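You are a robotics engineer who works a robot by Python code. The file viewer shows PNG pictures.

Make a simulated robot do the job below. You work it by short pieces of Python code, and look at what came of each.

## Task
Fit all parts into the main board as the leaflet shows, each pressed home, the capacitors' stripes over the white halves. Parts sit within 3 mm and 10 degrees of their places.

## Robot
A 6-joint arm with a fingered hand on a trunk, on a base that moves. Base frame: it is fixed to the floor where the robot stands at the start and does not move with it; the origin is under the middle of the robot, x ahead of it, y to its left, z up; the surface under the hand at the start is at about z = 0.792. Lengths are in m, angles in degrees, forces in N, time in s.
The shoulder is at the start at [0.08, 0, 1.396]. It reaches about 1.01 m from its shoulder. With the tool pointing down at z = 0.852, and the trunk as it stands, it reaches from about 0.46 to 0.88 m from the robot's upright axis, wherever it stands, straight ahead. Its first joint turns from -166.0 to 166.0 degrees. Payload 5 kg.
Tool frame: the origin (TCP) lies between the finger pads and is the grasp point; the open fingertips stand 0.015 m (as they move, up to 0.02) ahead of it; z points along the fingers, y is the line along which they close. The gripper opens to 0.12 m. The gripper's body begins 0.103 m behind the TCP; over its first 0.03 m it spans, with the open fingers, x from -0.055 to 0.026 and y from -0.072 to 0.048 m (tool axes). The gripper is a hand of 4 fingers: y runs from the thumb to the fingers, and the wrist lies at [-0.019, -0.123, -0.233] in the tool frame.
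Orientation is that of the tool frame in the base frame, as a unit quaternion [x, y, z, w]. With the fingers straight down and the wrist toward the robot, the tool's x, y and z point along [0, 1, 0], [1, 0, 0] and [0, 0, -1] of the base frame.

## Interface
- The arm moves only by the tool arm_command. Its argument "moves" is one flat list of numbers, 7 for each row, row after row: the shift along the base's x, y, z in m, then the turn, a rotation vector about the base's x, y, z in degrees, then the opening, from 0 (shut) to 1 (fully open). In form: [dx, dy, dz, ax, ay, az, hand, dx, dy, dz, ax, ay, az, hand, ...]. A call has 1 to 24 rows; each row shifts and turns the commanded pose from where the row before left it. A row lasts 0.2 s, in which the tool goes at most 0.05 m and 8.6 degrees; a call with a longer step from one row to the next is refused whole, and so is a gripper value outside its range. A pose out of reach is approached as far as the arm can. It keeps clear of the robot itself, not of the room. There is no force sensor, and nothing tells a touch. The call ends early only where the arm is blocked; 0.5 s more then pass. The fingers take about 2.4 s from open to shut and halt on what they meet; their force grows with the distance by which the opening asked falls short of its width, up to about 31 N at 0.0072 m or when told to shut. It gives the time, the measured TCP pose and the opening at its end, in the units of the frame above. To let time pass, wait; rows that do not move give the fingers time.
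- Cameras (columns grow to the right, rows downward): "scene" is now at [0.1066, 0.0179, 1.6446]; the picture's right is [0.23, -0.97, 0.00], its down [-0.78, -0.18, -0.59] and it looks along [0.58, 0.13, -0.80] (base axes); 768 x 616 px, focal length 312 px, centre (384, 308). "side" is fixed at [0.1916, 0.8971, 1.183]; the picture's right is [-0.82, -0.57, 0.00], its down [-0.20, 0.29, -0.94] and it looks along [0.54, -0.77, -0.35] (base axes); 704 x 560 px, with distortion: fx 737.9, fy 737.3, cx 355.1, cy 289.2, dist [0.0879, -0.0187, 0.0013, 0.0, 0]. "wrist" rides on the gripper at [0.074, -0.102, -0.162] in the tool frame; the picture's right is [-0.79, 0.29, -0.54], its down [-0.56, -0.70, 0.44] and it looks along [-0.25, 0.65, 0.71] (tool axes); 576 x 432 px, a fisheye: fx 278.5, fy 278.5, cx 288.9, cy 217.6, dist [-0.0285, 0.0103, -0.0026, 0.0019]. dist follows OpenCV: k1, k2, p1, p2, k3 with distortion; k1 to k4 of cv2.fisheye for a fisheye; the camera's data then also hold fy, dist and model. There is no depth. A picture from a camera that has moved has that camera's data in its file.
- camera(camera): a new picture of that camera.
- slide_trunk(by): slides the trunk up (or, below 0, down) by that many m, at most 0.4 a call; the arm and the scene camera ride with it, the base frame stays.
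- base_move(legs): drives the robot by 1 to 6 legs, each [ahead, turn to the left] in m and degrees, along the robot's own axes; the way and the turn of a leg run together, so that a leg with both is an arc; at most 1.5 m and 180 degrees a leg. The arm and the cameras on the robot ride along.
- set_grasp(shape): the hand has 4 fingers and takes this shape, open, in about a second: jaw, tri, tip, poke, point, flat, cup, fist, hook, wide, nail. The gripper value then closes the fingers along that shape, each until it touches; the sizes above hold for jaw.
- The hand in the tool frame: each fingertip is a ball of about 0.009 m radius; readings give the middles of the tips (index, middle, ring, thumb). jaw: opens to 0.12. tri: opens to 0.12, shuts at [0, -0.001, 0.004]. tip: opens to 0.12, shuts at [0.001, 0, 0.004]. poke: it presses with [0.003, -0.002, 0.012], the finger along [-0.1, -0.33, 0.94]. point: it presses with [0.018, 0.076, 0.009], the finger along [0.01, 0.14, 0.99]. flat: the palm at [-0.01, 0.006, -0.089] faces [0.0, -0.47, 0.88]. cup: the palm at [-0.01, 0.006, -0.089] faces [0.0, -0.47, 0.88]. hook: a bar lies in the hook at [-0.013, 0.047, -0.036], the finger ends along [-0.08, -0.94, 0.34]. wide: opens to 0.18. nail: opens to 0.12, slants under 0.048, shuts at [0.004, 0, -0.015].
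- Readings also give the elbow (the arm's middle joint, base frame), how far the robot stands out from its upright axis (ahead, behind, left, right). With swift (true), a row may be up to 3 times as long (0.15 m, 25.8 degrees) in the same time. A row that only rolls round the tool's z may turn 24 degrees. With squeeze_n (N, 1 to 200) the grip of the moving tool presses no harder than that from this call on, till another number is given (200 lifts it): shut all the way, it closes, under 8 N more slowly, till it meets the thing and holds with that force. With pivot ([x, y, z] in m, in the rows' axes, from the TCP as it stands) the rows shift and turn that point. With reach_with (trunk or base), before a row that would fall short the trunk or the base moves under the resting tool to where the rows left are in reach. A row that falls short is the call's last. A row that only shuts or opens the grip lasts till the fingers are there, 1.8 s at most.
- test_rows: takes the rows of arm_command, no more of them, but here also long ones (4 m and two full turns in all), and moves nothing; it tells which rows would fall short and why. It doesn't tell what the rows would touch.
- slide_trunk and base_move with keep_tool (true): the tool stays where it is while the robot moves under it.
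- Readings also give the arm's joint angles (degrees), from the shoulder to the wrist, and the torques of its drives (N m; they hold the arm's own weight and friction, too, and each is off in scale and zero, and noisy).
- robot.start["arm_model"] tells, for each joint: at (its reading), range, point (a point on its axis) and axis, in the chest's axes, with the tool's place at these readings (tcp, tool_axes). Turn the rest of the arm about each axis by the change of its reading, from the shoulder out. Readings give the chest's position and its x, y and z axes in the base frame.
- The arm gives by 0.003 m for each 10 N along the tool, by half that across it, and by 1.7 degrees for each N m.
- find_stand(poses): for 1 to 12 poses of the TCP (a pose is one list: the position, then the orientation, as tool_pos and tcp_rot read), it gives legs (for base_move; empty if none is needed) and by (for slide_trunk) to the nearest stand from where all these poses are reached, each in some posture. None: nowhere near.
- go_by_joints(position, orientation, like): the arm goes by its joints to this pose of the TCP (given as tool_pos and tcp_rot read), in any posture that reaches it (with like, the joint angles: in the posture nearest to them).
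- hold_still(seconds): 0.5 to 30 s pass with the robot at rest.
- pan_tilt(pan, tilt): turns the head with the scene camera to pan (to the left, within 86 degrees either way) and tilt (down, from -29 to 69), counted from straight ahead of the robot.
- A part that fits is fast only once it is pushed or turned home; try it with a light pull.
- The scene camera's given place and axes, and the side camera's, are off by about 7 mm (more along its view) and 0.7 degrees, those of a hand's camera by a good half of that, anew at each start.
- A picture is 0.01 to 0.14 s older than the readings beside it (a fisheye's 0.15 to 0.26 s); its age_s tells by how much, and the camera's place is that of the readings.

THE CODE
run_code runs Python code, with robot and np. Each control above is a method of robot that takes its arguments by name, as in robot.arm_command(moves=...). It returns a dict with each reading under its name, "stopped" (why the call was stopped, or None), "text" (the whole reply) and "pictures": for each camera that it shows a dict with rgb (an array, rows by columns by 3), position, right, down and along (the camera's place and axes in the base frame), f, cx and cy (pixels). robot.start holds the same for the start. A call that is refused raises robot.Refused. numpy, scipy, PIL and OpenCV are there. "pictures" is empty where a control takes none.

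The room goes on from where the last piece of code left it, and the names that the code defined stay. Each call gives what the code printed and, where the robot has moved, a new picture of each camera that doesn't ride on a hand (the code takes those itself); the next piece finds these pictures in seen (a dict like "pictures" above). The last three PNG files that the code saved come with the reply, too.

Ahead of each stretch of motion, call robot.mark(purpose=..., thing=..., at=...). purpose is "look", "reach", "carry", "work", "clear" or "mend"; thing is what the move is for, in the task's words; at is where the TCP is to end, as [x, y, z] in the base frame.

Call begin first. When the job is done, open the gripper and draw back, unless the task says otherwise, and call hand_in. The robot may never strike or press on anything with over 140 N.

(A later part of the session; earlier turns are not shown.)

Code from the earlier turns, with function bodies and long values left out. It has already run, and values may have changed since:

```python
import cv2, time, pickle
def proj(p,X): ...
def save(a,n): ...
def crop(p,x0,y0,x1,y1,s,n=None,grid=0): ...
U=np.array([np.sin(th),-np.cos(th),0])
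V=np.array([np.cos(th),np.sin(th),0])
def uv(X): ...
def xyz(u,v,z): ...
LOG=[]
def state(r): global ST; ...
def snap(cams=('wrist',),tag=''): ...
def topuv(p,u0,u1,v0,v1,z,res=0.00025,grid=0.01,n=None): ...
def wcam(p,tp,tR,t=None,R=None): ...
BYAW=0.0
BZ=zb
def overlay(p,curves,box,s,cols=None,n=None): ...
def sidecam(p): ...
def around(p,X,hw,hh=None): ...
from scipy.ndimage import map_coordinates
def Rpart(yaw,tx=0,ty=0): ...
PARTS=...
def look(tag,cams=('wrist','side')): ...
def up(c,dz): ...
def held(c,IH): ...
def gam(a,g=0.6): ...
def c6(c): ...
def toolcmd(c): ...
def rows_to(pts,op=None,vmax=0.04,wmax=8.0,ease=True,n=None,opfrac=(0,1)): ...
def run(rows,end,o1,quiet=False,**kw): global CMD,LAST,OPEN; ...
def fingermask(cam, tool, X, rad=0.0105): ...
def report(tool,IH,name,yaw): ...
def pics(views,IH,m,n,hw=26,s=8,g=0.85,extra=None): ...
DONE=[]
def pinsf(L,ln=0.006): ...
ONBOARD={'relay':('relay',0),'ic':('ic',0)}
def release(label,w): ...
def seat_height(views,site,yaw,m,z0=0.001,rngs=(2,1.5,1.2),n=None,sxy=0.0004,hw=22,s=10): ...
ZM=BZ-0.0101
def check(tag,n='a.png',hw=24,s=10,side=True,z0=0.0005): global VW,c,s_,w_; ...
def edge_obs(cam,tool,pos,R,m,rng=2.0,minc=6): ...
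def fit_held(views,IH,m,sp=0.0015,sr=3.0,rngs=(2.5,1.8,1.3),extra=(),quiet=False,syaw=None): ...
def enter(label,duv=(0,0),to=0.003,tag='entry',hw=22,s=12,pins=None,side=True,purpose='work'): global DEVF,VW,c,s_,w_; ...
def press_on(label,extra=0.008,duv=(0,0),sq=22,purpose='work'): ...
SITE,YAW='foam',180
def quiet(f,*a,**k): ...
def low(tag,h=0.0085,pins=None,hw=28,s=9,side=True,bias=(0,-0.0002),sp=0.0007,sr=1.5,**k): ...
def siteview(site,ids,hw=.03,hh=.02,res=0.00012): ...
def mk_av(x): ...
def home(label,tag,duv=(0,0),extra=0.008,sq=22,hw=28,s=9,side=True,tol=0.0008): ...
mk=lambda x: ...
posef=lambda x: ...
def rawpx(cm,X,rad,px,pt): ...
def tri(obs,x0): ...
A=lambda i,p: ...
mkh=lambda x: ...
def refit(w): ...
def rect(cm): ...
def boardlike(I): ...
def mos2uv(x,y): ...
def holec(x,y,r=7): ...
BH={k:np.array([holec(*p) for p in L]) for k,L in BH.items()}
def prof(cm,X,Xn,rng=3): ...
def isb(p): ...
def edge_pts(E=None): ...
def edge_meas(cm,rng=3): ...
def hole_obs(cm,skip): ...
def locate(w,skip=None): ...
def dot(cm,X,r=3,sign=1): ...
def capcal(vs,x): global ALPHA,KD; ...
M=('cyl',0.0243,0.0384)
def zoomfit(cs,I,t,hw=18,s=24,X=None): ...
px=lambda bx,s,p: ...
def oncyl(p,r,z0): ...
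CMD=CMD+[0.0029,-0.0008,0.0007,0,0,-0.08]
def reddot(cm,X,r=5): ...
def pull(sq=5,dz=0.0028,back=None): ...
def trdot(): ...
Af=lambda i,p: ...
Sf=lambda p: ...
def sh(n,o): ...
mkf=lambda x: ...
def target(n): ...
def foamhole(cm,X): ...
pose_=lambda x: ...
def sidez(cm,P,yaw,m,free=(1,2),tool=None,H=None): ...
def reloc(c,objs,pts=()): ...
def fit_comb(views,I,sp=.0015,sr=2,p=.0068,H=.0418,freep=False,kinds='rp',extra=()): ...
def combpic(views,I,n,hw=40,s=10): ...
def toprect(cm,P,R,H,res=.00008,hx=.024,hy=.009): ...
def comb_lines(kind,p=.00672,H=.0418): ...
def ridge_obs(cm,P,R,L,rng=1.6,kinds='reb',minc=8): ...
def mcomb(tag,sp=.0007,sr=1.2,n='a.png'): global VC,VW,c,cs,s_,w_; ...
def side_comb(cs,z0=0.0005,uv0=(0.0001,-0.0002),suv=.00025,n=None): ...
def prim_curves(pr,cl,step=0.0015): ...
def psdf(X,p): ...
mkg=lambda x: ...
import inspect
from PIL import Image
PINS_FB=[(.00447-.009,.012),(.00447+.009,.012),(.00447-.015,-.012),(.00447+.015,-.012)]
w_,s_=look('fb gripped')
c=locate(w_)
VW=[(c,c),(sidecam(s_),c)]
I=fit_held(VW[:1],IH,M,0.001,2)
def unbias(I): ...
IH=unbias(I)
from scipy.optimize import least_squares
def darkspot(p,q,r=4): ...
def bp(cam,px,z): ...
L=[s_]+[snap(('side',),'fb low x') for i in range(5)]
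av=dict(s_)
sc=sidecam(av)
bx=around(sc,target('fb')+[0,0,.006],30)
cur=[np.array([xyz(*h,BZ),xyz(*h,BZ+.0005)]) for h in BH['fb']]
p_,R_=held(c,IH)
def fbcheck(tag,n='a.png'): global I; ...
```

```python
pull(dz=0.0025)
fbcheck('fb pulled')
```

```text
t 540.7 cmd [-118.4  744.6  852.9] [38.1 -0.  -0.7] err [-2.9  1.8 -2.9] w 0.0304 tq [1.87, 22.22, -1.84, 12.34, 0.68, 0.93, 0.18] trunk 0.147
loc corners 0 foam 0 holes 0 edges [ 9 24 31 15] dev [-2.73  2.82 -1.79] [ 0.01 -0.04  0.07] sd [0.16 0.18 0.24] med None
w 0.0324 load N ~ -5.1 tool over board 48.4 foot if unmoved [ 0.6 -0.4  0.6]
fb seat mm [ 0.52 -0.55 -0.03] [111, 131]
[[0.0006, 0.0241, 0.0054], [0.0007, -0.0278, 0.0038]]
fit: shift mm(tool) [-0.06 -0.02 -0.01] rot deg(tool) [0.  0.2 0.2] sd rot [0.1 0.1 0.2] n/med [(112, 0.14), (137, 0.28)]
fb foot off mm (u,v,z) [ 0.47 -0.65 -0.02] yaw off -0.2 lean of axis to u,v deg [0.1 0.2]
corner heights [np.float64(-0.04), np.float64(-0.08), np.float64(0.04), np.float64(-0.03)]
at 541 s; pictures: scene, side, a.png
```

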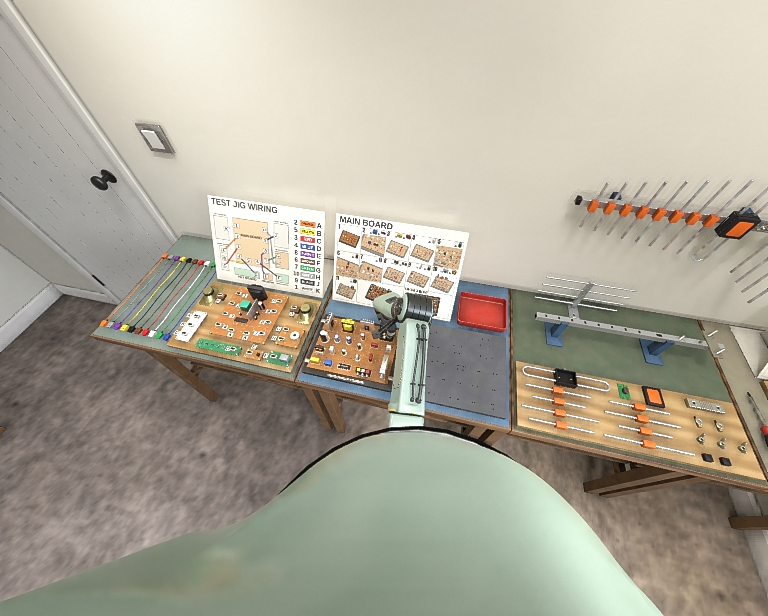

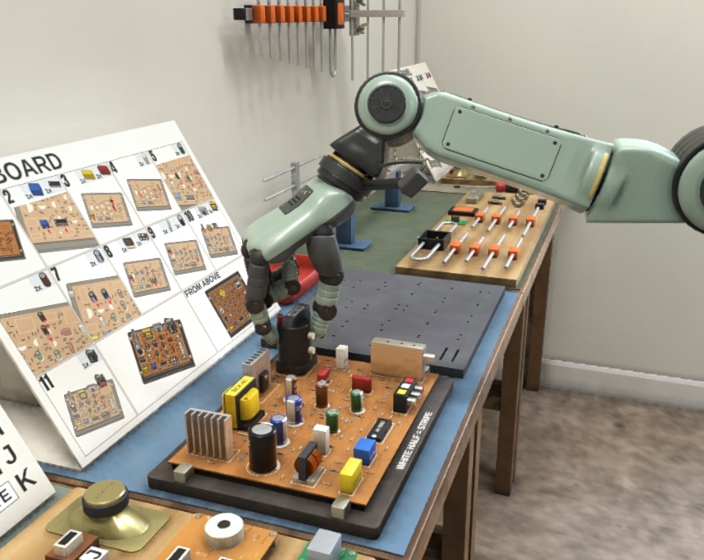

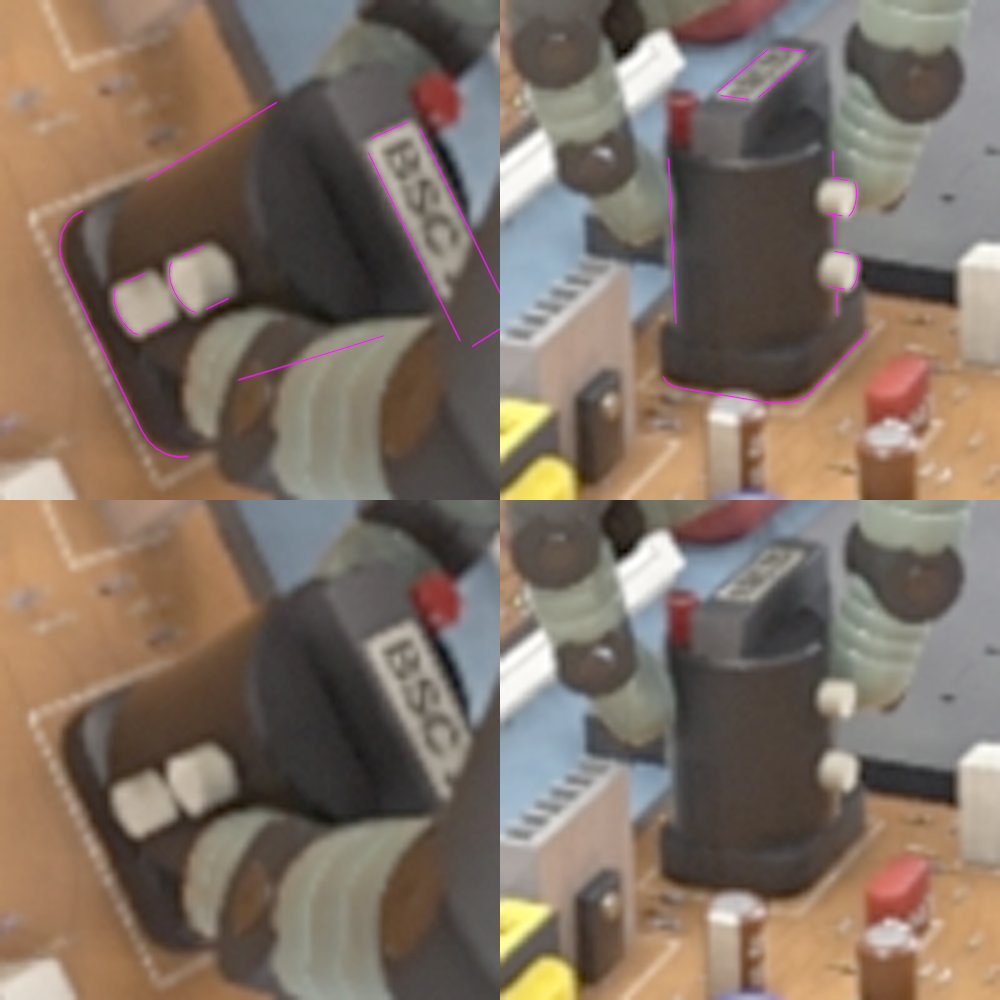

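```python
print({k:(uv(target(k))[:2]*1e3).round(0).tolist() for k in DONE})
pts=np.array([target(k)+[0,0,.015] for k in DONE+['fb']])
for cand in [(-.12,.70,.96,38),(-.13,.70,.98,38),(-.14,.72,.98,30),(-.15,.72,.97,25),(-.16,.72,.98,20),(-.14,.74,.96,35),(-.16,.73,.96,30)]:
    tp,tR=toolcmd(c6(cand)); cm=wcam(w_,tp,tR); q=proj(cm,pts)
    print(cand,'x',q[:,0].min().round(),q[:,0].max().round(),'y',q[:,1].min().round(),q[:,1].max().round(),'rmax',np.linalg.norm(q-[289,218],axis=1).max().round(),'cam',uv(cm['position']).round(3),'fb',q[-1].round())
```

```text
{'relay': [-267.0, 610.0], 'ic': [-218.0, 612.0], 'yellow': [-308.0, 608.0], 'red1': [-146.0, 700.0], 'red2': [-146.0, 656.0], 'white2': [-100.0, 696.0], 'white1': [-269.0, 652.0], 'green1': [-232.0, 656.0], 'green2': [-186.0, 646.0], 'brown2': [-191.0, 684.0], 'brown1': [-188.0, 720.0], 'blue2': [-228.0, 698.0], 'blue1': [-267.0, 696.0], 'choke': [-308.0, 648.0], 'av': [-156.0, 604.0], 'tuner': [-98.0, 630.0], 'big': [-308.0, 692.0], 'tr': [-244.0, 748.0], 'hs2': [-185.0, 761.0], 'hs1': [-308.0, 746.0]}
(-0.12, 0.7, 0.96, 38) x 101.0 253.0 y 172.0 354.0 rmax 190.0 cam [-0.12   0.578  1.12 ] fb [253. 298.]
(-0.13, 0.7, 0.98, 38) x 103.0 250.0 y 185.0 362.0 rmax 187.0 cam [-0.13   0.578  1.14 ] fb [250. 308.]
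(-0.14, 0.72, 0.98, 30) x 76.0 241.0 y 195.0 384.0 rmax 214.0 cam [-0.157  0.599  1.14 ] fb [241. 318.]
(-0.15, 0.72, 0.97, 25) x 70.0 249.0 y 200.0 395.0 rmax 221.0 cam [-0.177  0.601  1.13 ] fb [249. 321.]
(-0.16, 0.72, 0.98, 20) x 70.0 251.0 y 212.0 402.0 rmax 225.0 cam [-0.198  0.604  1.14 ] fb [251. 325.]
(-0.14, 0.74, 0.96, 35) x 68.0 234.0 y 189.0 389.0 rmax 223.0 cam [-0.146  0.618  1.12 ] fb [234. 325.]
(-0.16, 0.73, 0.96, 30) x 71.0 251.0 y 202.0 405.0 rmax 220.0 cam [-0.177  0.609  1.12 ] fb [251. 334.]
at 541 s; pictures: none, as the robot has not moved
```

```python
release('flyback transformer',0.047)
end=c6((-.115,.69,.97,38,0,0)); a=CMD.copy()
robot.mark(purpose='clear',thing='flyback transformer',at=xyz(*end[:3]).tolist())
r1,e1,_=rows_to([up(a,0.012)],vmax=0.012,ease=False); CMD=e1
r2,e2,_=rows_to([up(a,0.045)],vmax=0.033,ease=False); CMD=e2
r3,e3,o=rows_to([up(a,0.075)+[0,-.012,0,0,0,0],end],op=1.0,vmax=0.03); CMD=a
run(r1+r2+r3,e3,o)
robot.hold_still(seconds=0.8)
w_,s_=look('final'); print(ST['width'])
Image.fromarray(w_['rgb']).resize((1728,1296),Image.LANCZOS).save('a.png')
save(gam(crop(s_,150,290,470,540,4),.85),'b.png')
```

```text
t 544.7 cmd [-115.  690.  970.] [38.  0.  0.] err [-1.8  3.1 -2.2] w 0.0843 tq [2.55, 17.95, -1.81, 9.71, 0.17, 0.71, 0.06] trunk 0.147
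0.1158
at 546 s; pictures: scene, side, a.png, b.png
```

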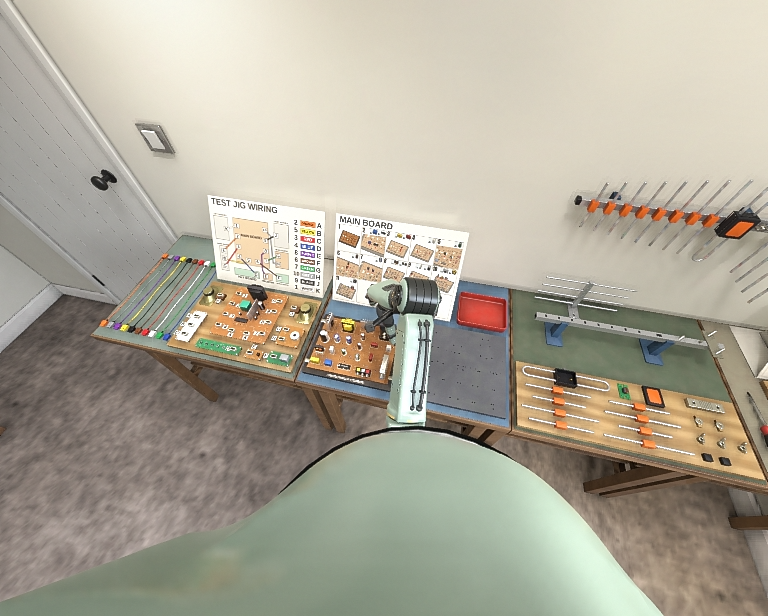

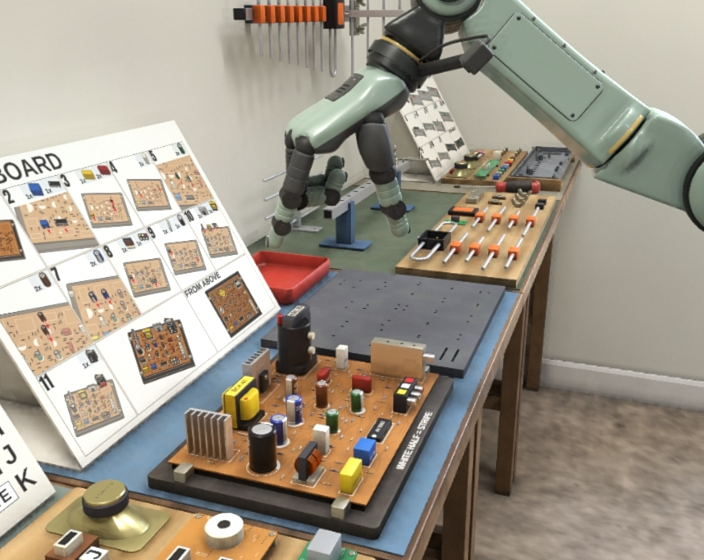

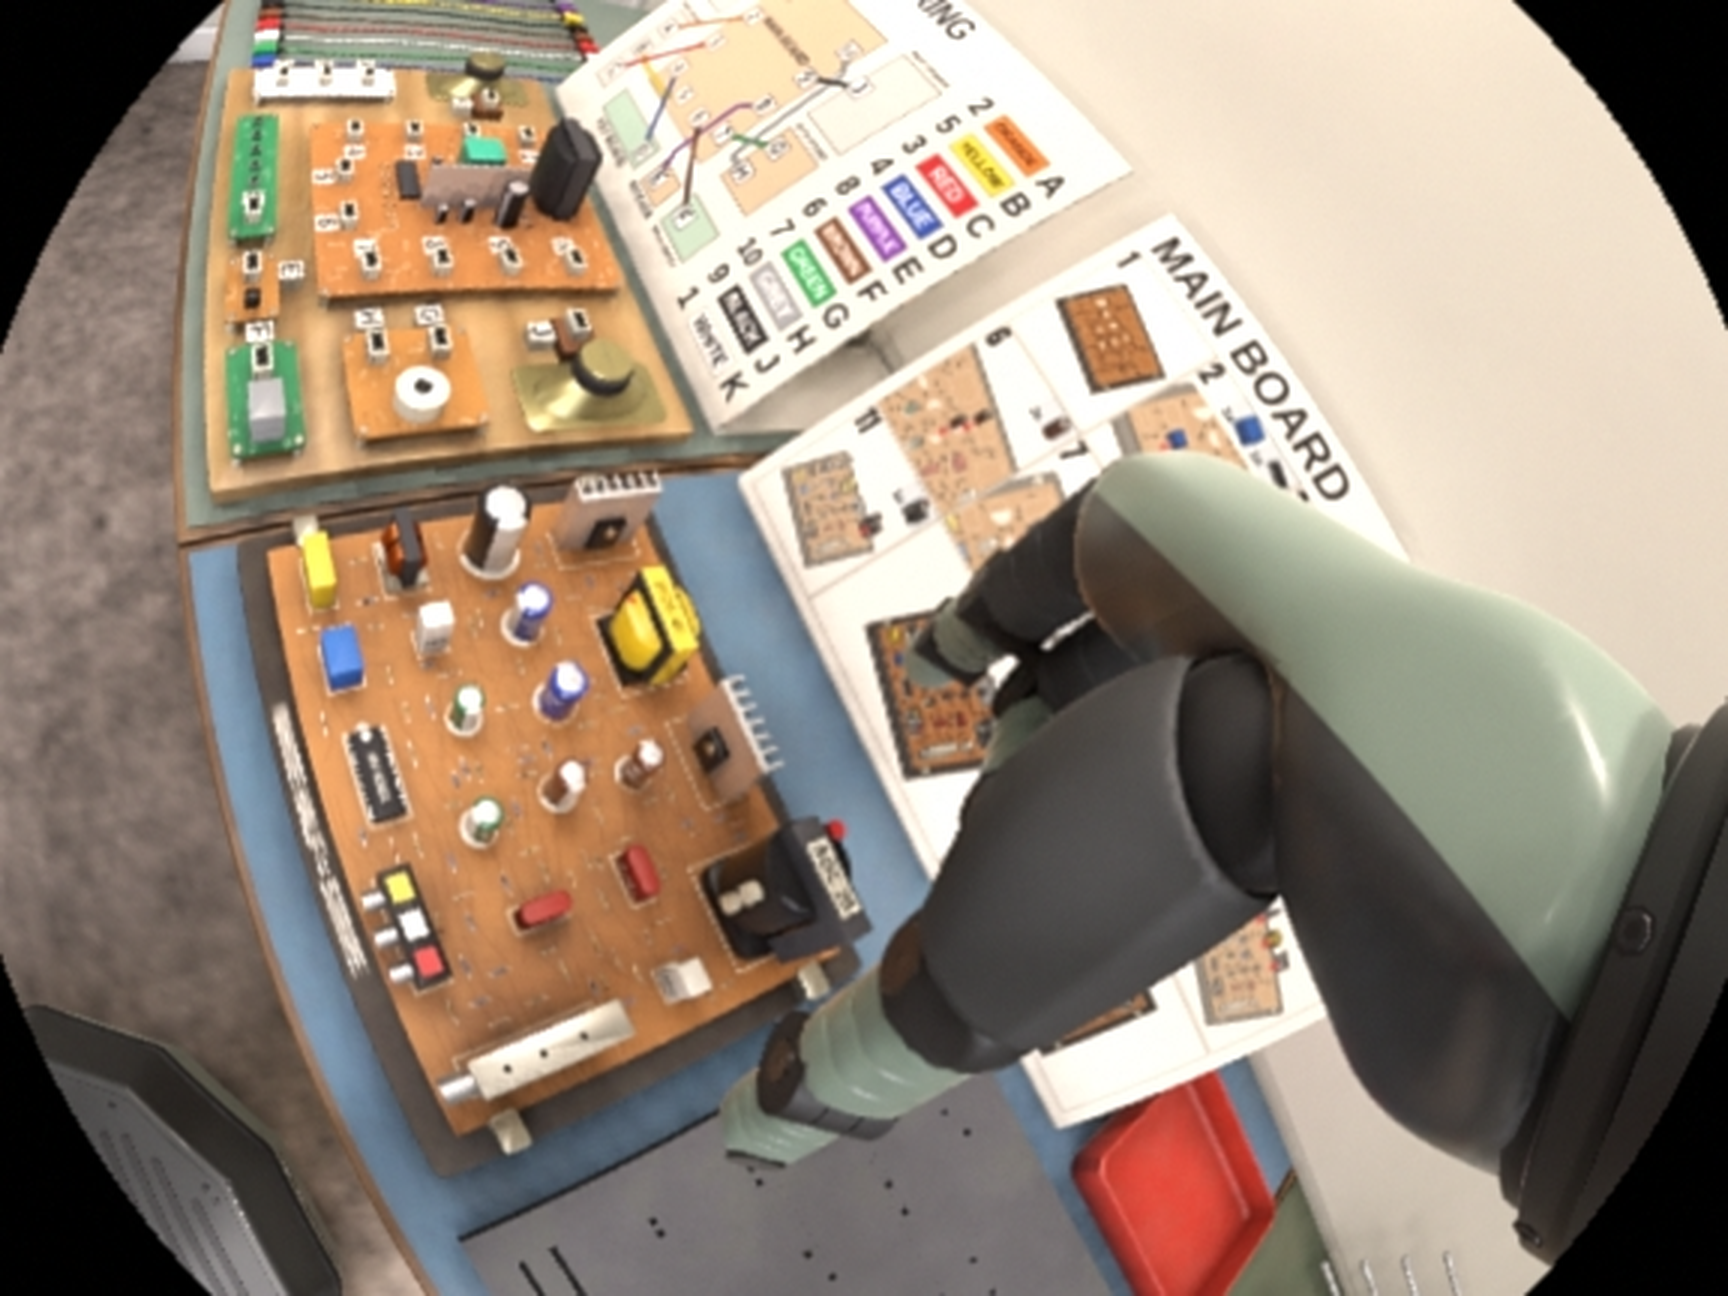

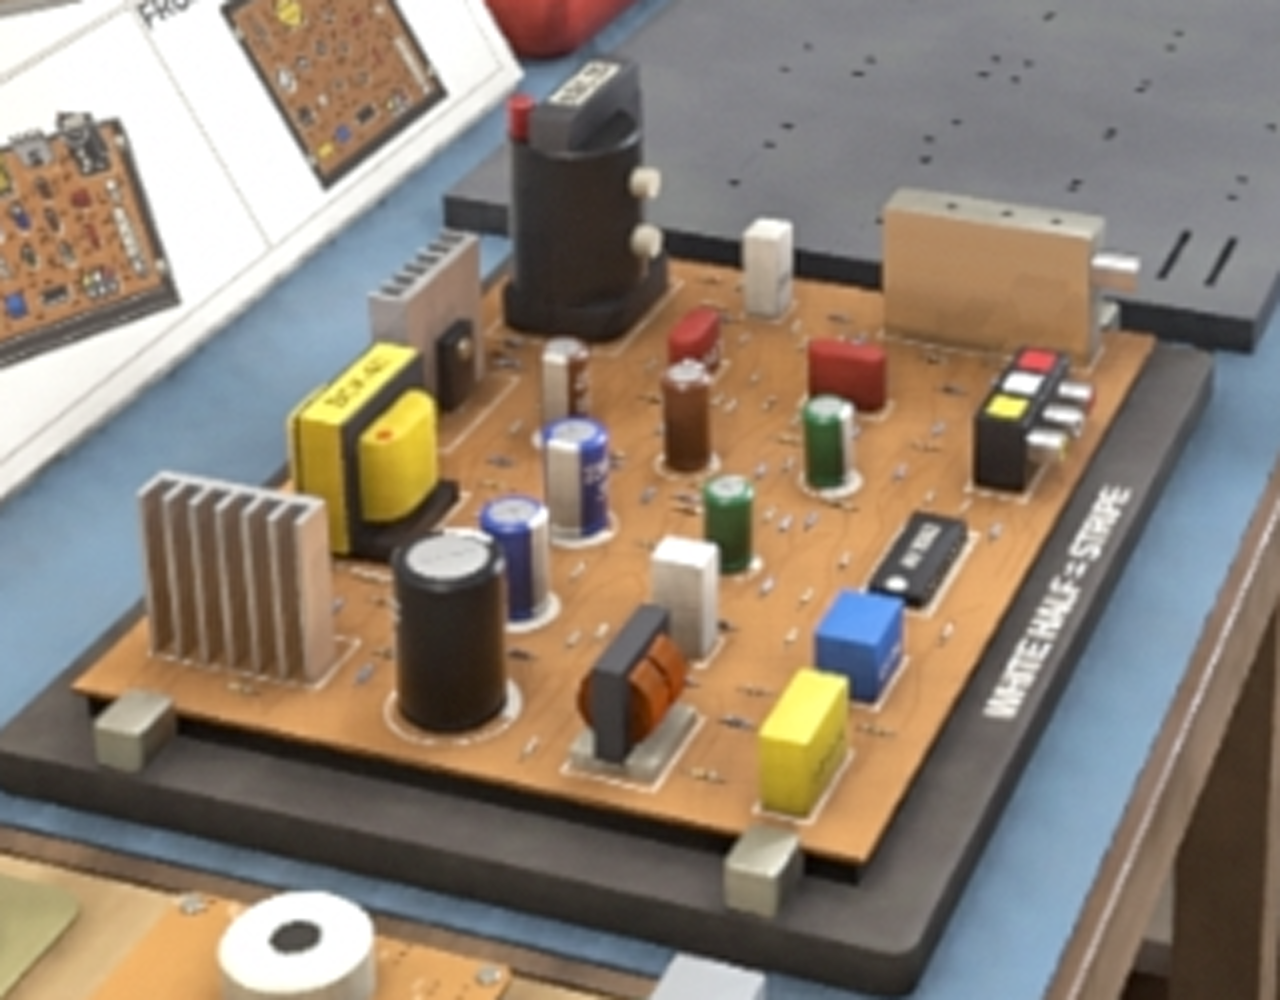

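```python
c=locate(w_); 
Ls=[s_]+[snap(('side',),'final x') for i in range(7)]; av=dict(s_); av['rgb']=np.mean([p['rgb'].astype(float) for p in Ls],0).astype(np.uint8); av.pop('_f',None); scf=sidecam(av)
Lw=[w_]+[snap(('wrist',),'final x') for i in range(5)]; cf=dict(c); cf['rgb']=np.mean([p['rgb'].astype(float) for p in Lw],0).astype(np.uint8); cf.pop('_f',None)
print(ONBOARD)
print([(p['id'],p['tag']) for p in LOG if p['cam']=='side' and ('pull' in p['tag'] or 'pressed2' in p['tag'])])
caps=['green1','green2','brown1','brown2','blue1','blue2','big']
top=[];bot=[]
for k in caps:
    a=gam(crop(cf,*around(cf,target(k)+[0,0,.012],22),5),1.3).copy(); cv2.putText(a,k,(4,16),0,.55,(0,0,0),2); top.append(a)
    bot.append(gam(crop(scf,*around(scf,target(k)+[0,0,.012+.006*(k=='big')],22 if k!='big' else 36),5),1.0) if k!='big' else cv2.resize(crop(scf,*around(scf,target(k)+[0,0,.018],36),5),a.shape[1::-1]))
save(np.vstack([np.hstack(top),np.hstack(bot)]),'a.png')
for k,(site,yaw) in ONBOARD.items():
    m=PARTS[k][0]
    if m[0]=='multi': continue
    try:
        x=quiet(seat_height,[(cf,c),(scf,c)],site,yaw,m,0.0003)
        print(site,yaw,(x*1e3).round(2))
    except Exception as e: print(site,'err',e)
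```

```text
loc corners 0 foam 0 holes 0 edges [ 0  3 11  0] dev [-1.6   3.37 -1.28] [-0.01 -0.01  0.01] sd [0.35 0.42 1.19] med None
{'relay': ('relay', 0), 'ic': ('ic', 0), 'yellow': ('yellow', 0), 'redA': ('red1', 0), 'redB': ('red2', 90), 'whiteA': ('white2', 0), 'whiteB': ('white1', 90), 'greenA': ('green1', 0), 'greenB': ('green2', 270), 'brownA': ('brown2', 0), 'brownB': ('brown1', 180), 'blueA': ('blue2', 180), 'blueB': ('blue1', 270), 'choke': ('choke', 0), 'av': ('av', 0), 'tuner': ('tuner', 90), 'big': ('big', 0), 'tr': ('tr', 180), 'hsA': ('hs2', 0), 'hsB': ('hs1', 90), 'fb': ('fb', 0)}
[(28, 'relay pulled'), (30, 'relay pulled2'), (54, 'ic pulled'), (64, 'yellow pressed2'), (66, 'yellow pulled'), (68, 'yellow pulled'), (78, 'red1 pulled'), (88, 'red2 pulled'), (92, 'red2 pressed2'), (113, 'white2 pressed2'), (115, 'white2 pulled'), (125, 'white1 pulled'), (137, 'green1 pulled'), (148, 'green2 pulled'), (160, 'brown2 pulled'), (170, 'brown1 pulled'), (180, 'blue2 pulled'), (200, 'blue1 pressed2'), (239, 'blue1 pulled3'), (253, 'choke pulled'), (265, 'av pulled'), (279, 'tuner pulled'), (303, 'big pulled'), (319, 'tr pulled'), (323, 'tr pressed2'), (337, 'hs2 pulled'), (339, 'hs2 pressed2'), (355, 'hs1 pulled'), (357, 'hs1 pressed2'), (385, 'fb pulled')]
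relay 0 [-0.38 -0.09  0.1 ]
ic 0 [ 0.12 -0.27  0.39]
yellow 0 [-0.04  0.   -0.55]
red1 0 [ 0.06 -0.2   1.36]
red2 90 [-0.24 -0.09  1.1 ]
white2 0 [0.36 0.01 0.56]
white1 90 [ 0.24 -0.45  0.63]
green1 0 [ 0.04 -0.13  0.83]
green2 270 [-0.25  0.06  1.1 ]
brown2 0 [ 0.55 -0.2   1.26]
brown1 180 [-0.12 -0.77  1.42]
blue2 180 [-0.07  0.06  1.22]
blue1 270 [-0.15 -0.38  0.42]
tuner 90 [ 0.37 -0.2   0.07]
big 0 [ 0.14 -0.22 -0.18]
at 546 s; pictures: a.png
```

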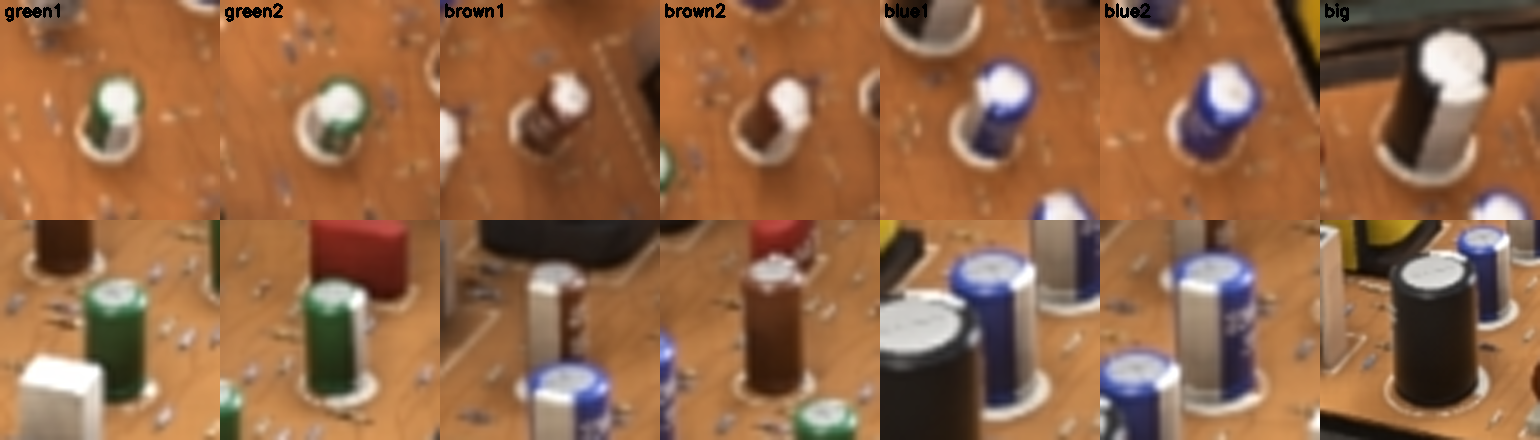

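```python
print([(p['id'],p['tag']) for p in LOG if p['cam']=='side' and 'press' in p['tag']])
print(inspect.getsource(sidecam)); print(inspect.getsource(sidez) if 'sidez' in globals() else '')
for k,(site,yaw) in ONBOARD.items():
    m=PARTS[k][0]
    if m[0]=='multi': continue
    ids=[p for p in LOG if p['cam']=='side' and p['tag'].startswith(site+' ') and ('press' in p['tag'] or 'pull' in p['tag'])]
    out=[]
    for p in ids+[av]:
        s2=sidecam(p); wv=[q for q in LOG if q['cam']=='wrist' and q['id']<p['id']][-1]
        tp,tR=toolcmd(c6(p['st']['cmd'])); t={'tp':np.array(p['st']['tool_pos']),'tR':tR,'st':p['st']}
        try: x=quiet(seat_height,[(s2,t)],site,yaw,m,0.0003); out.append((p['tag'].replace(site+' ',''),round(x[2]*1e3,2)))
        except Exception as e: out.append((p['tag'],str(e)[:30]))
    print(site,out)
```

```text
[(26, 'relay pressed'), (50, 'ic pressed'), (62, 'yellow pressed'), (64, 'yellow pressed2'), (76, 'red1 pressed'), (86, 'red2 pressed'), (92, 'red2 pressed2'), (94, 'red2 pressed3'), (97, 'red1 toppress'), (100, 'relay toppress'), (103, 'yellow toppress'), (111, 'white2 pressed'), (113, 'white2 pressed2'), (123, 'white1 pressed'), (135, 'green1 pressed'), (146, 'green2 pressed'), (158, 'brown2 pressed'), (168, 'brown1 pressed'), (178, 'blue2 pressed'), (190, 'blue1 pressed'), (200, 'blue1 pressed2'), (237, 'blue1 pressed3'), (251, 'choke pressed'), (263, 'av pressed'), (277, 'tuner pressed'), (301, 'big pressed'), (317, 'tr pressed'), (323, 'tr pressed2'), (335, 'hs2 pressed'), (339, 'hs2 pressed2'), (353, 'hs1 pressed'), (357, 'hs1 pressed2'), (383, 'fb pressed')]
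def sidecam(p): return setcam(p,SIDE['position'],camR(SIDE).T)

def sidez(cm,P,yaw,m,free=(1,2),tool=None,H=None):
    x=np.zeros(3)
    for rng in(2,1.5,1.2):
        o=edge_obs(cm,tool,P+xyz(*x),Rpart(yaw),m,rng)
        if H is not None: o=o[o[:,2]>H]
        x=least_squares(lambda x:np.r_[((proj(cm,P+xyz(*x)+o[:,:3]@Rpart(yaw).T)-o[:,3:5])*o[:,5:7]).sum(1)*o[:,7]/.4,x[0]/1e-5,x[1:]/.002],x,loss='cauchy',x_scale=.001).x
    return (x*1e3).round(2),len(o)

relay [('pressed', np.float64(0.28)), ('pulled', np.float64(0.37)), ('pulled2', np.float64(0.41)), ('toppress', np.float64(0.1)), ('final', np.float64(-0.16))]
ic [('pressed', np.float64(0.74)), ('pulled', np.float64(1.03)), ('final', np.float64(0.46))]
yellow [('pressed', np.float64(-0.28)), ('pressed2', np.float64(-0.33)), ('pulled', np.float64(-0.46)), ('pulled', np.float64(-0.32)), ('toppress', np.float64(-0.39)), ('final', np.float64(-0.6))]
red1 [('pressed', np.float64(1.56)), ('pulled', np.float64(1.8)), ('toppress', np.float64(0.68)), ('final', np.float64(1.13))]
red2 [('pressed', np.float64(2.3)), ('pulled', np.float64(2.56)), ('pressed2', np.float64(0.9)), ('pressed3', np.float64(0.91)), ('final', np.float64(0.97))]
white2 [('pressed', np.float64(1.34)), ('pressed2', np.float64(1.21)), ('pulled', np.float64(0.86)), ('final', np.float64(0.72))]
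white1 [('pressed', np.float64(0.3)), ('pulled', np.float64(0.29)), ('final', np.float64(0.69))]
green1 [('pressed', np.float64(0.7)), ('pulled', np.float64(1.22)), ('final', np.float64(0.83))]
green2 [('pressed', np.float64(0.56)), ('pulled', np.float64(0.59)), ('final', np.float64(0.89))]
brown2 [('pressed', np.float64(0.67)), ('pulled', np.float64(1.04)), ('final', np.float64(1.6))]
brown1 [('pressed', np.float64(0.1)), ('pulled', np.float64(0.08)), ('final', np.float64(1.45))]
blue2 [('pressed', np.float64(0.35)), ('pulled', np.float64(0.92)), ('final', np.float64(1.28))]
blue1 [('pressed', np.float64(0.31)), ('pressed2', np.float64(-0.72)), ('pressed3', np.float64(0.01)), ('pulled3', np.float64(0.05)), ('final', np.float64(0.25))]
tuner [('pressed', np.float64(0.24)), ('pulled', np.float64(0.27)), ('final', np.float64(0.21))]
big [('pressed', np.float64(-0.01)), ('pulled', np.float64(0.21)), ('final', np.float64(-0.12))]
at 546 s; pictures: none, as the robot has not moved
```

```python
sides=[p for p in LOG if p['cam']=='side']
def nxt(i,k=1): return [p for p in sides if p['id']>i][k-1]
rowsim=[]
for site,i0,i1 in [('brown2',158,160),('brown1',168,170),('blue2',178,180),('green1',135,137),('green2',146,148)]:
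    L=[LOG[i0],LOG[i1],nxt(i1),nxt(i1,3),av]; print(site,[(p['id'],p['tag']) for p in L])
    bx=around(scf,target(site)+[0,0,.011],18)
    ims=[]
    for p in L:
        a=gam(crop(p,*bx,8),.8).copy()
        for y in range(0,a.shape[0],32): cv2.line(a,(0,y),(10,y),(255,0,255),1)
        ims.append(a)
    rowsim.append(np.hstack(ims))
save(np.vstack(rowsim),'a.png')
```

```text
brown2 [(158, 'brown2 pressed'), (160, 'brown2 pulled'), (162, 'brownB hover'), (166, 'brown1 low'), (387, 'final')]
brown1 [(168, 'brown1 pressed'), (170, 'brown1 pulled'), (172, 'blueA hover'), (176, 'blue2 low'), (387, 'final')]
blue2 [(178, 'blue2 pressed'), (180, 'blue2 pulled'), (182, 'blueB hover'), (186, 'blue1 hover'), (387, 'final')]
green1 [(135, 'green1 pressed'), (137, 'green1 pulled'), (139, 'greenB hover'), (144, 'green2 low'), (387, 'final')]
green2 [(146, 'green2 pressed'), (148, 'green2 pulled'), (150, 'brownA hover'), (154, 'brown2 hover'), (387, 'final')]
at 546 s; pictures: a.png
```

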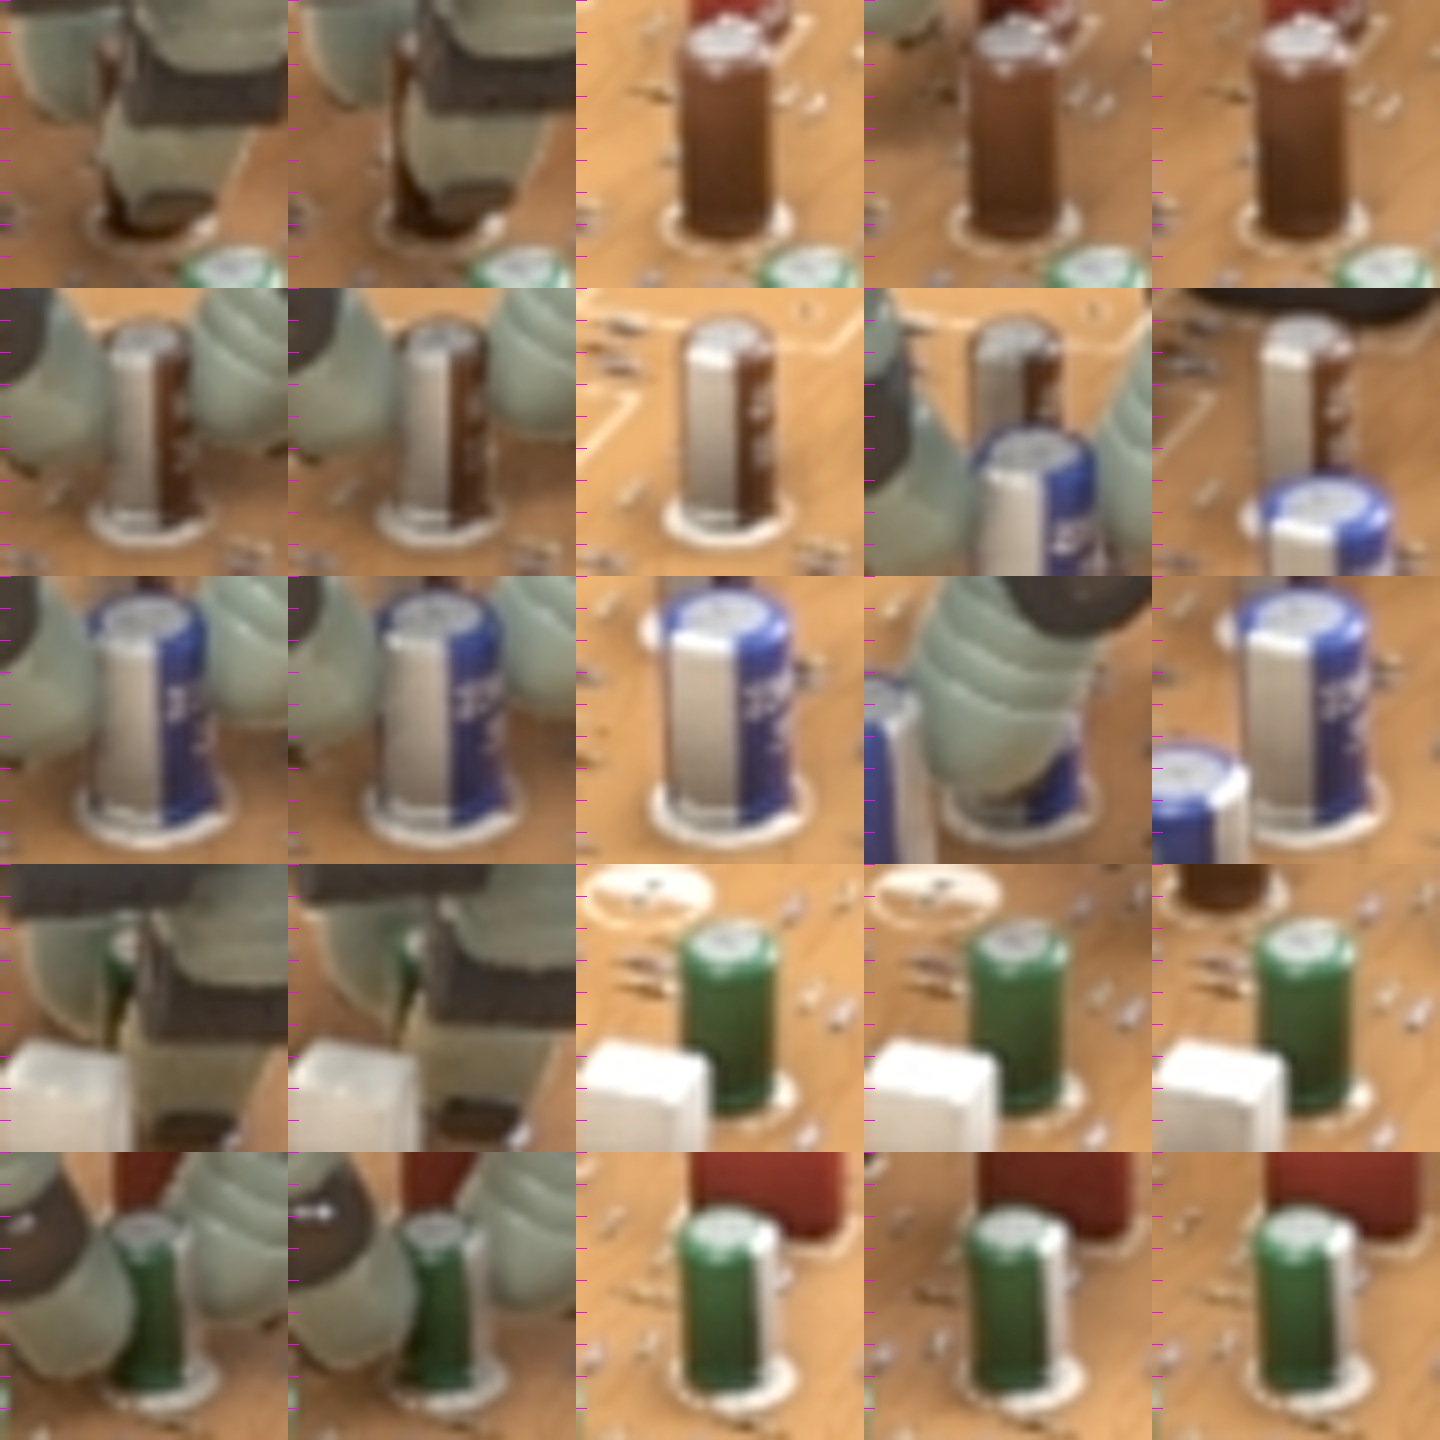

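```python
_loc={}
def locc(p):
    if p['id'] not in _loc:
        try: _loc[p['id']]=quiet(locate,p)
        except Exception as e: _loc[p['id']]=None
    return _loc[p['id']]
late=[p for p in LOG if p['cam']=='wrist' and p['id']>=240 and any(k in p['tag'] for k in('pressed','pulled','over site')) ]
print([(p['id'],p['tag']) for p in late])
def disc_obs(cm,P,r,ya,tool):
    im=cv2.GaussianBlur(cm['rgb'].astype(float),(0,0),0.4); out=[]
    for a in np.radians(np.arange(55,306,10)+ya):
        d=U*np.cos(a)+V*np.sin(a); X=P+r*d
        if tool is not None and fingermask(cm,tool,X[None],0.0105)[0]: continue
        q=proj(cm,X); t=proj(cm,P+r*(U*np.cos(a+.05)+V*np.sin(a+.05)))-q; n=np.array([-t[1],t[0]]); n/=np.linalg.norm(n); n*=np.sign(n@(q-proj(cm,P)))
        ts=np.arange(-2,2.01,.25); pts=q+ts[:,None]*n
        pr=np.stack([map_coordinates(im[...,k],[pts[:,1],pts[:,0]],order=1) for k in range(3)],1).min(1)
        g=-(pr[4:]-pr[:-4]); tt=ts[2:-2]; k=np.argmax(g*np.exp(-tt**2/6))
        if k in(0,len(g)-1) or g[k]<12: continue
        den=g[k-1]-2*g[k]+g[k+1]; t0=tt[k]+(.25*(g[k-1]-g[k+1])/(2*den) if den<0 else 0)
        out.append([*d,*(q+np.clip(t0,-2,2)*n),*n])
    return np.array(out).reshape(-1,7)
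def topfit(views,P,r,ya):
    x=np.r_[0,0,0,np.full(len(views),r)]
    for it in range(4):
        obs=[disc_obs(cm,P+xyz(*x[:3]),x[3+i],ya,t) for i,(cm,t) in enumerate(views)]
        def f(x):
            rs=[((proj(cm,P+xyz(*x[:3])+x[3+i]*o[:,:3])-o[:,3:5])*o[:,5:7]).sum(1)/.3 for i,((cm,t),o) in enumerate(zip(views,obs)) if len(o)>8]
            return np.concatenate(rs+[(x[3:]-x[3:].mean())/.0002,x[:2]/.002])
        s=least_squares(f,x,loss='cauchy',x_scale=.001); x=s.x
    sd=np.sqrt(np.diag(np.linalg.inv(s.jac.T@s.jac+1e-3*np.eye(len(x)))))
    return (x[:3]*1e3).round(2),round(x[3:].mean()*1e3,2),round(sd[2]*1e3,2),[len(o) for o in obs]
HH={'green':(.0203,.0047),'brown':(.025,.0049),'blue':(.025,.006),'big':(.038,.0095)}
for k,(site,yaw) in ONBOARD.items():
    if PARTS[k][0][0]!='cyl': continue
    H,r=[v for n,v in HH.items() if site.startswith(n)][0]; P=target(site)+[0,0,H]
    vs=[]
    for p in late:
        if site=='big' and p['id']<304: continue
        cm=locc(p)
        if cm is None: continue
        q=proj(cm,P)
        if np.linalg.norm(q-[289,218])<235 and 10<q[1]<420 and not fingermask(cm,cm,P[None],0.014)[0] and np.linalg.norm(P-cm['position'])<0.27: vs.append((cm,cm))
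    try: print(site,'H',H,len(vs),topfit(vs+[(scf,None)]*3,P,r,yaw))
    except Exception as e: print(site,e)
```

```text
[(250, 'choke pressed'), (252, 'choke pulled'), (262, 'av pressed'), (264, 'av pulled'), (270, 'tuner over site'), (276, 'tuner pressed'), (278, 'tuner pulled'), (286, 'big over site'), (300, 'big pressed'), (302, 'big pulled'), (310, 'tr over site'), (316, 'tr pressed'), (318, 'tr pulled'), (322, 'tr pressed2'), (328, 'hs2 over site'), (334, 'hs2 pressed'), (336, 'hs2 pulled'), (338, 'hs2 pressed2'), (346, 'hs1 over site'), (352, 'hs1 pressed'), (354, 'hs1 pulled'), (356, 'hs1 pressed2'), (366, 'fb over site'), (382, 'fb pressed'), (384, 'fb pulled')]
green1 H 0.0203 18 (array([ 0.35, -0.15,  0.54]), np.float64(4.6), np.float64(0.06), [0, 0, 0, 0, 26, 26, 26, 26, 26, 26, 26, 26, 26, 26, 10, 26, 26, 26, 26, 26, 26])
green2 H 0.0203 13 (array([-0.26,  0.79,  0.87]), np.float64(4.59), np.float64(0.06), [26, 0, 0, 26, 26, 26, 26, 26, 26, 26, 26, 25, 26, 26, 26, 26])
brown2 H 0.025 19 (array([0.56, 0.25, 0.99]), np.float64(4.72), np.float64(0.06), [0, 0, 26, 26, 26, 26, 26, 26, 26, 21, 26, 26, 4, 18, 26, 26, 26, 26, 26, 26, 26, 26])
brown1 H 0.025 17 (array([ 0.34, -0.36,  0.91]), np.float64(4.43), np.float64(0.07), [26, 26, 26, 26, 26, 26, 26, 21, 26, 26, 3, 22, 26, 26, 26, 26, 26, 25, 25, 25])
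blue2 H 0.025 20 (array([0.42, 0.15, 0.98]), np.float64(5.54), np.float64(0.06), [0, 0, 26, 23, 26, 26, 26, 26, 26, 26, 25, 26, 13, 26, 20, 26, 26, 26, 26, 26, 26, 26, 26])
blue1 H 0.025 16 (array([ 0.19, -0.04,  0.69]), np.float64(5.57), np.float64(0.04), [0, 0, 26, 26, 26, 26, 26, 26, 26, 26, 25, 26, 15, 26, 26, 26, 26, 26, 26])
big H 0.038 15 (array([ 0.42, -0.39,  0.15]), np.float64(8.98), np.float64(0.05), [26, 26, 26, 26, 26, 18, 26, 6, 26, 20, 26, 26, 26, 26, 26, 26, 26, 26])
at 546 s; pictures: none, as the robot has not moved
```

```python
early=[p for p in LOG if p['cam']=='wrist' and p['id']<284 and any(k in p['tag'] for k in('hover','gripped','open','transit')) and p['st']['cmd'][0]>-0.06]
print([(p['id'],p['tag']) for p in early])
pick={'greenA':126,'greenB':138,'brownA':149,'brownB':161,'blueA':171,'blueB':181,'big':280}
DONE_=list(DONE)
for k,(site,yaw) in ONBOARD.items():
    if PARTS[k][0][0]!='cyl': continue
    H,r=[v for n,v in HH.items() if site.startswith(n)][0]; P=xyz(PARTS[k][1],PARTS[k][2],ZM+H)
    vs=[]
    for p in early:
        if p['id']>pick[k]+1: continue
        cm=locc(p)
        if cm is None: continue
        q=proj(cm,P)
        if np.linalg.norm(q-[289,218])<235 and 10<q[1]<420 and not fingermask(cm,cm,P[None],0.014)[0] and np.linalg.norm(P-cm['position'])<0.30: vs.append((cm,cm))
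    sv=[p for p in sides if p['id']<pick[k]][3]
    s2=sidecam(sv); s2=dict(s2); s2['cx']=s2['cx']-0.3; s2['cy']=s2['cy']+0.2
    try: print(k,site,'H',H,len(vs),'wrist only',topfit(vs,P,r,PARTS[k][3])[:3],'with side',topfit(vs+[(s2,None)]*2,P,r,PARTS[k][3])[:3])
    except Exception as e: print(site,e)
```

```text
[(11, 'relay open'), (31, 'ic hover'), (33, 'ic open'), (55, 'yellow hover'), (69, 'redA hover'), (79, 'redB hover'), (104, 'whiteA hover'), (116, 'whiteB hover'), (126, 'greenA hover'), (138, 'greenB hover'), (149, 'brownA hover'), (161, 'brownB hover'), (171, 'blueA hover'), (181, 'blueB hover'), (222, 'foam hover'), (240, 'choke hover'), (242, 'choke open'), (254, 'av hover'), (266, 'tuner hover'), (268, 'tuner gripped'), (280, 'big hover'), (282, 'big open')]
greenA green1 H 0.0203 5 wrist only (array([-0.15,  0.07,  0.84]), np.float64(4.4), np.float64(0.26)) with side (array([-0.12, -0.08,  1.05]), np.float64(4.36), np.float64(0.13))
greenB green2 H 0.0203 3 wrist only (array([-0.13, -0.54, -2.81]), np.float64(4.45), np.float64(3.17)) with side (array([-1.48, -0.28, -0.45]), np.float64(5.63), np.float64(0.15))
brownA brown2 H 0.025 7 wrist only (array([-0.07,  0.06,  1.02]), np.float64(4.19), np.float64(0.14)) with side (array([-0.05,  0.03,  1.03]), np.float64(4.16), np.float64(0.1))
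brownB brown1 H 0.025 3 wrist only (array([-1.35, -0.77,  1.11]), np.float64(4.42), np.float64(0.27)) with side (array([-1.3 , -0.74,  1.06]), np.float64(4.27), np.float64(0.16))
blueA blue2 H 0.025 10 wrist only (array([-0.29,  0.39,  1.2 ]), np.float64(5.58), np.float64(0.09)) with side (array([-0.28,  0.36,  1.22]), np.float64(5.53), np.float64(0.07))
blueB blue1 H 0.025 10 wrist only (array([ 0.21, -0.04,  0.82]), np.float64(5.67), np.float64(0.09)) with side (array([ 0.21, -0.04,  0.78]), np.float64(5.67), np.float64(0.08))
big big H 0.038 7 wrist only (array([0.1 , 0.07, 0.22]), np.float64(8.83), np.float64(0.2)) with side (array([ 0.98,  0.42, -0.59]), np.float64(8.66), np.float64(0.16))
at 546 s; pictures: none, as the robot has not moved
```

```python
def zfit(views,P,R_,m):
    x=np.zeros(3)
    for rng in(2,1.5,1.2):
        obs=[edge_obs(cm,t,P+xyz(*x),R_,m,rng) for cm,t in views]
        f=lambda x:np.concatenate([((proj(cm,P+xyz(*x)+o[:,:3]@R_.T)-o[:,3:5])*o[:,5:7]).sum(1)*o[:,7]/0.4 for (cm,t),o in zip(views,obs) if len(o)]+[x/0.002])
        x=least_squares(f,x,loss='cauchy',f_scale=1.5,x_scale=.001).x
    return (x*1e3).round(2)
def good(L,P,dmax):
    vs=[]
    for p in L:
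        cm=locc(p)
        if cm is None: continue
        q=proj(cm,P)
        if np.linalg.norm(q-[289,218])<235 and 15<q[1]<415 and not fingermask(cm,cm,P[None],0.018)[0] and np.linalg.norm(P-cm['position'])<dmax: vs.append((cm,cm))
    return vs
pk={'relay':11,'ic':33,'yellow':55,'redA':69,'redB':79,'whiteA':104,'whiteB':116,'tuner':266}
for k in pk:
    site,yaw=ONBOARD[k]; m=PARTS[k][0]
    P=xyz(PARTS[k][1],PARTS[k][2],ZM); vs=good([p for p in early if p['id']<=pk[k]],P+[0,0,.01],.32)
    s2=dict(sidecam(sides[0])); s2['cx']-=.3; s2['cy']+=.2
    a=zfit(vs+[(s2,None)],P,Rpart(PARTS[k][3]),m)
    P=target(site); v2=good([p for p in late if k!='tuner' or p['id']>280],P+[0,0,.01],.28)
    b=zfit(v2+[(scf,None)]*2,P,Rpart(yaw+BYAW),m)
    print(site,'mat',a,len(vs),'board',b,len(v2))
a=topuv(cf,-.345,-.065,.575,.795,BZ+.008,res=0.00025,n='a.png')
bx=(190,260,280,345); save(gam(crop(scf,*bx,10),.9),'b.png')
```

```text
relay mat [-1.79  0.34  0.26] 1 board [-0.11 -0.04 -0.2 ] 10
ic mat [-1.76 -0.07  1.1 ] 1 board [ 0.25 -0.12  0.25] 12
yellow mat [ 0.02 -0.2  -0.6 ] 1 board [-0.36 -0.03 -0.55] 9
red1 mat [ 0.84 -0.42  1.41] 1 board [0.24 0.04 0.24] 15
red2 mat [-1.14  0.07  1.59] 3 board [ 0.16 -0.02  0.99] 7
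white2 mat [-0.09  0.34  0.17] 4 board [ 0.3  -0.15  0.59] 9
white1 mat [-1.69  0.01  0.82] 4 board [ 0.11 -0.32  0.74] 11
tuner mat [-0.14 -0.25  0.36] 12 board [ 0.25 -0.42  0.16] 3
at 546 s; pictures: a.png, b.png
```

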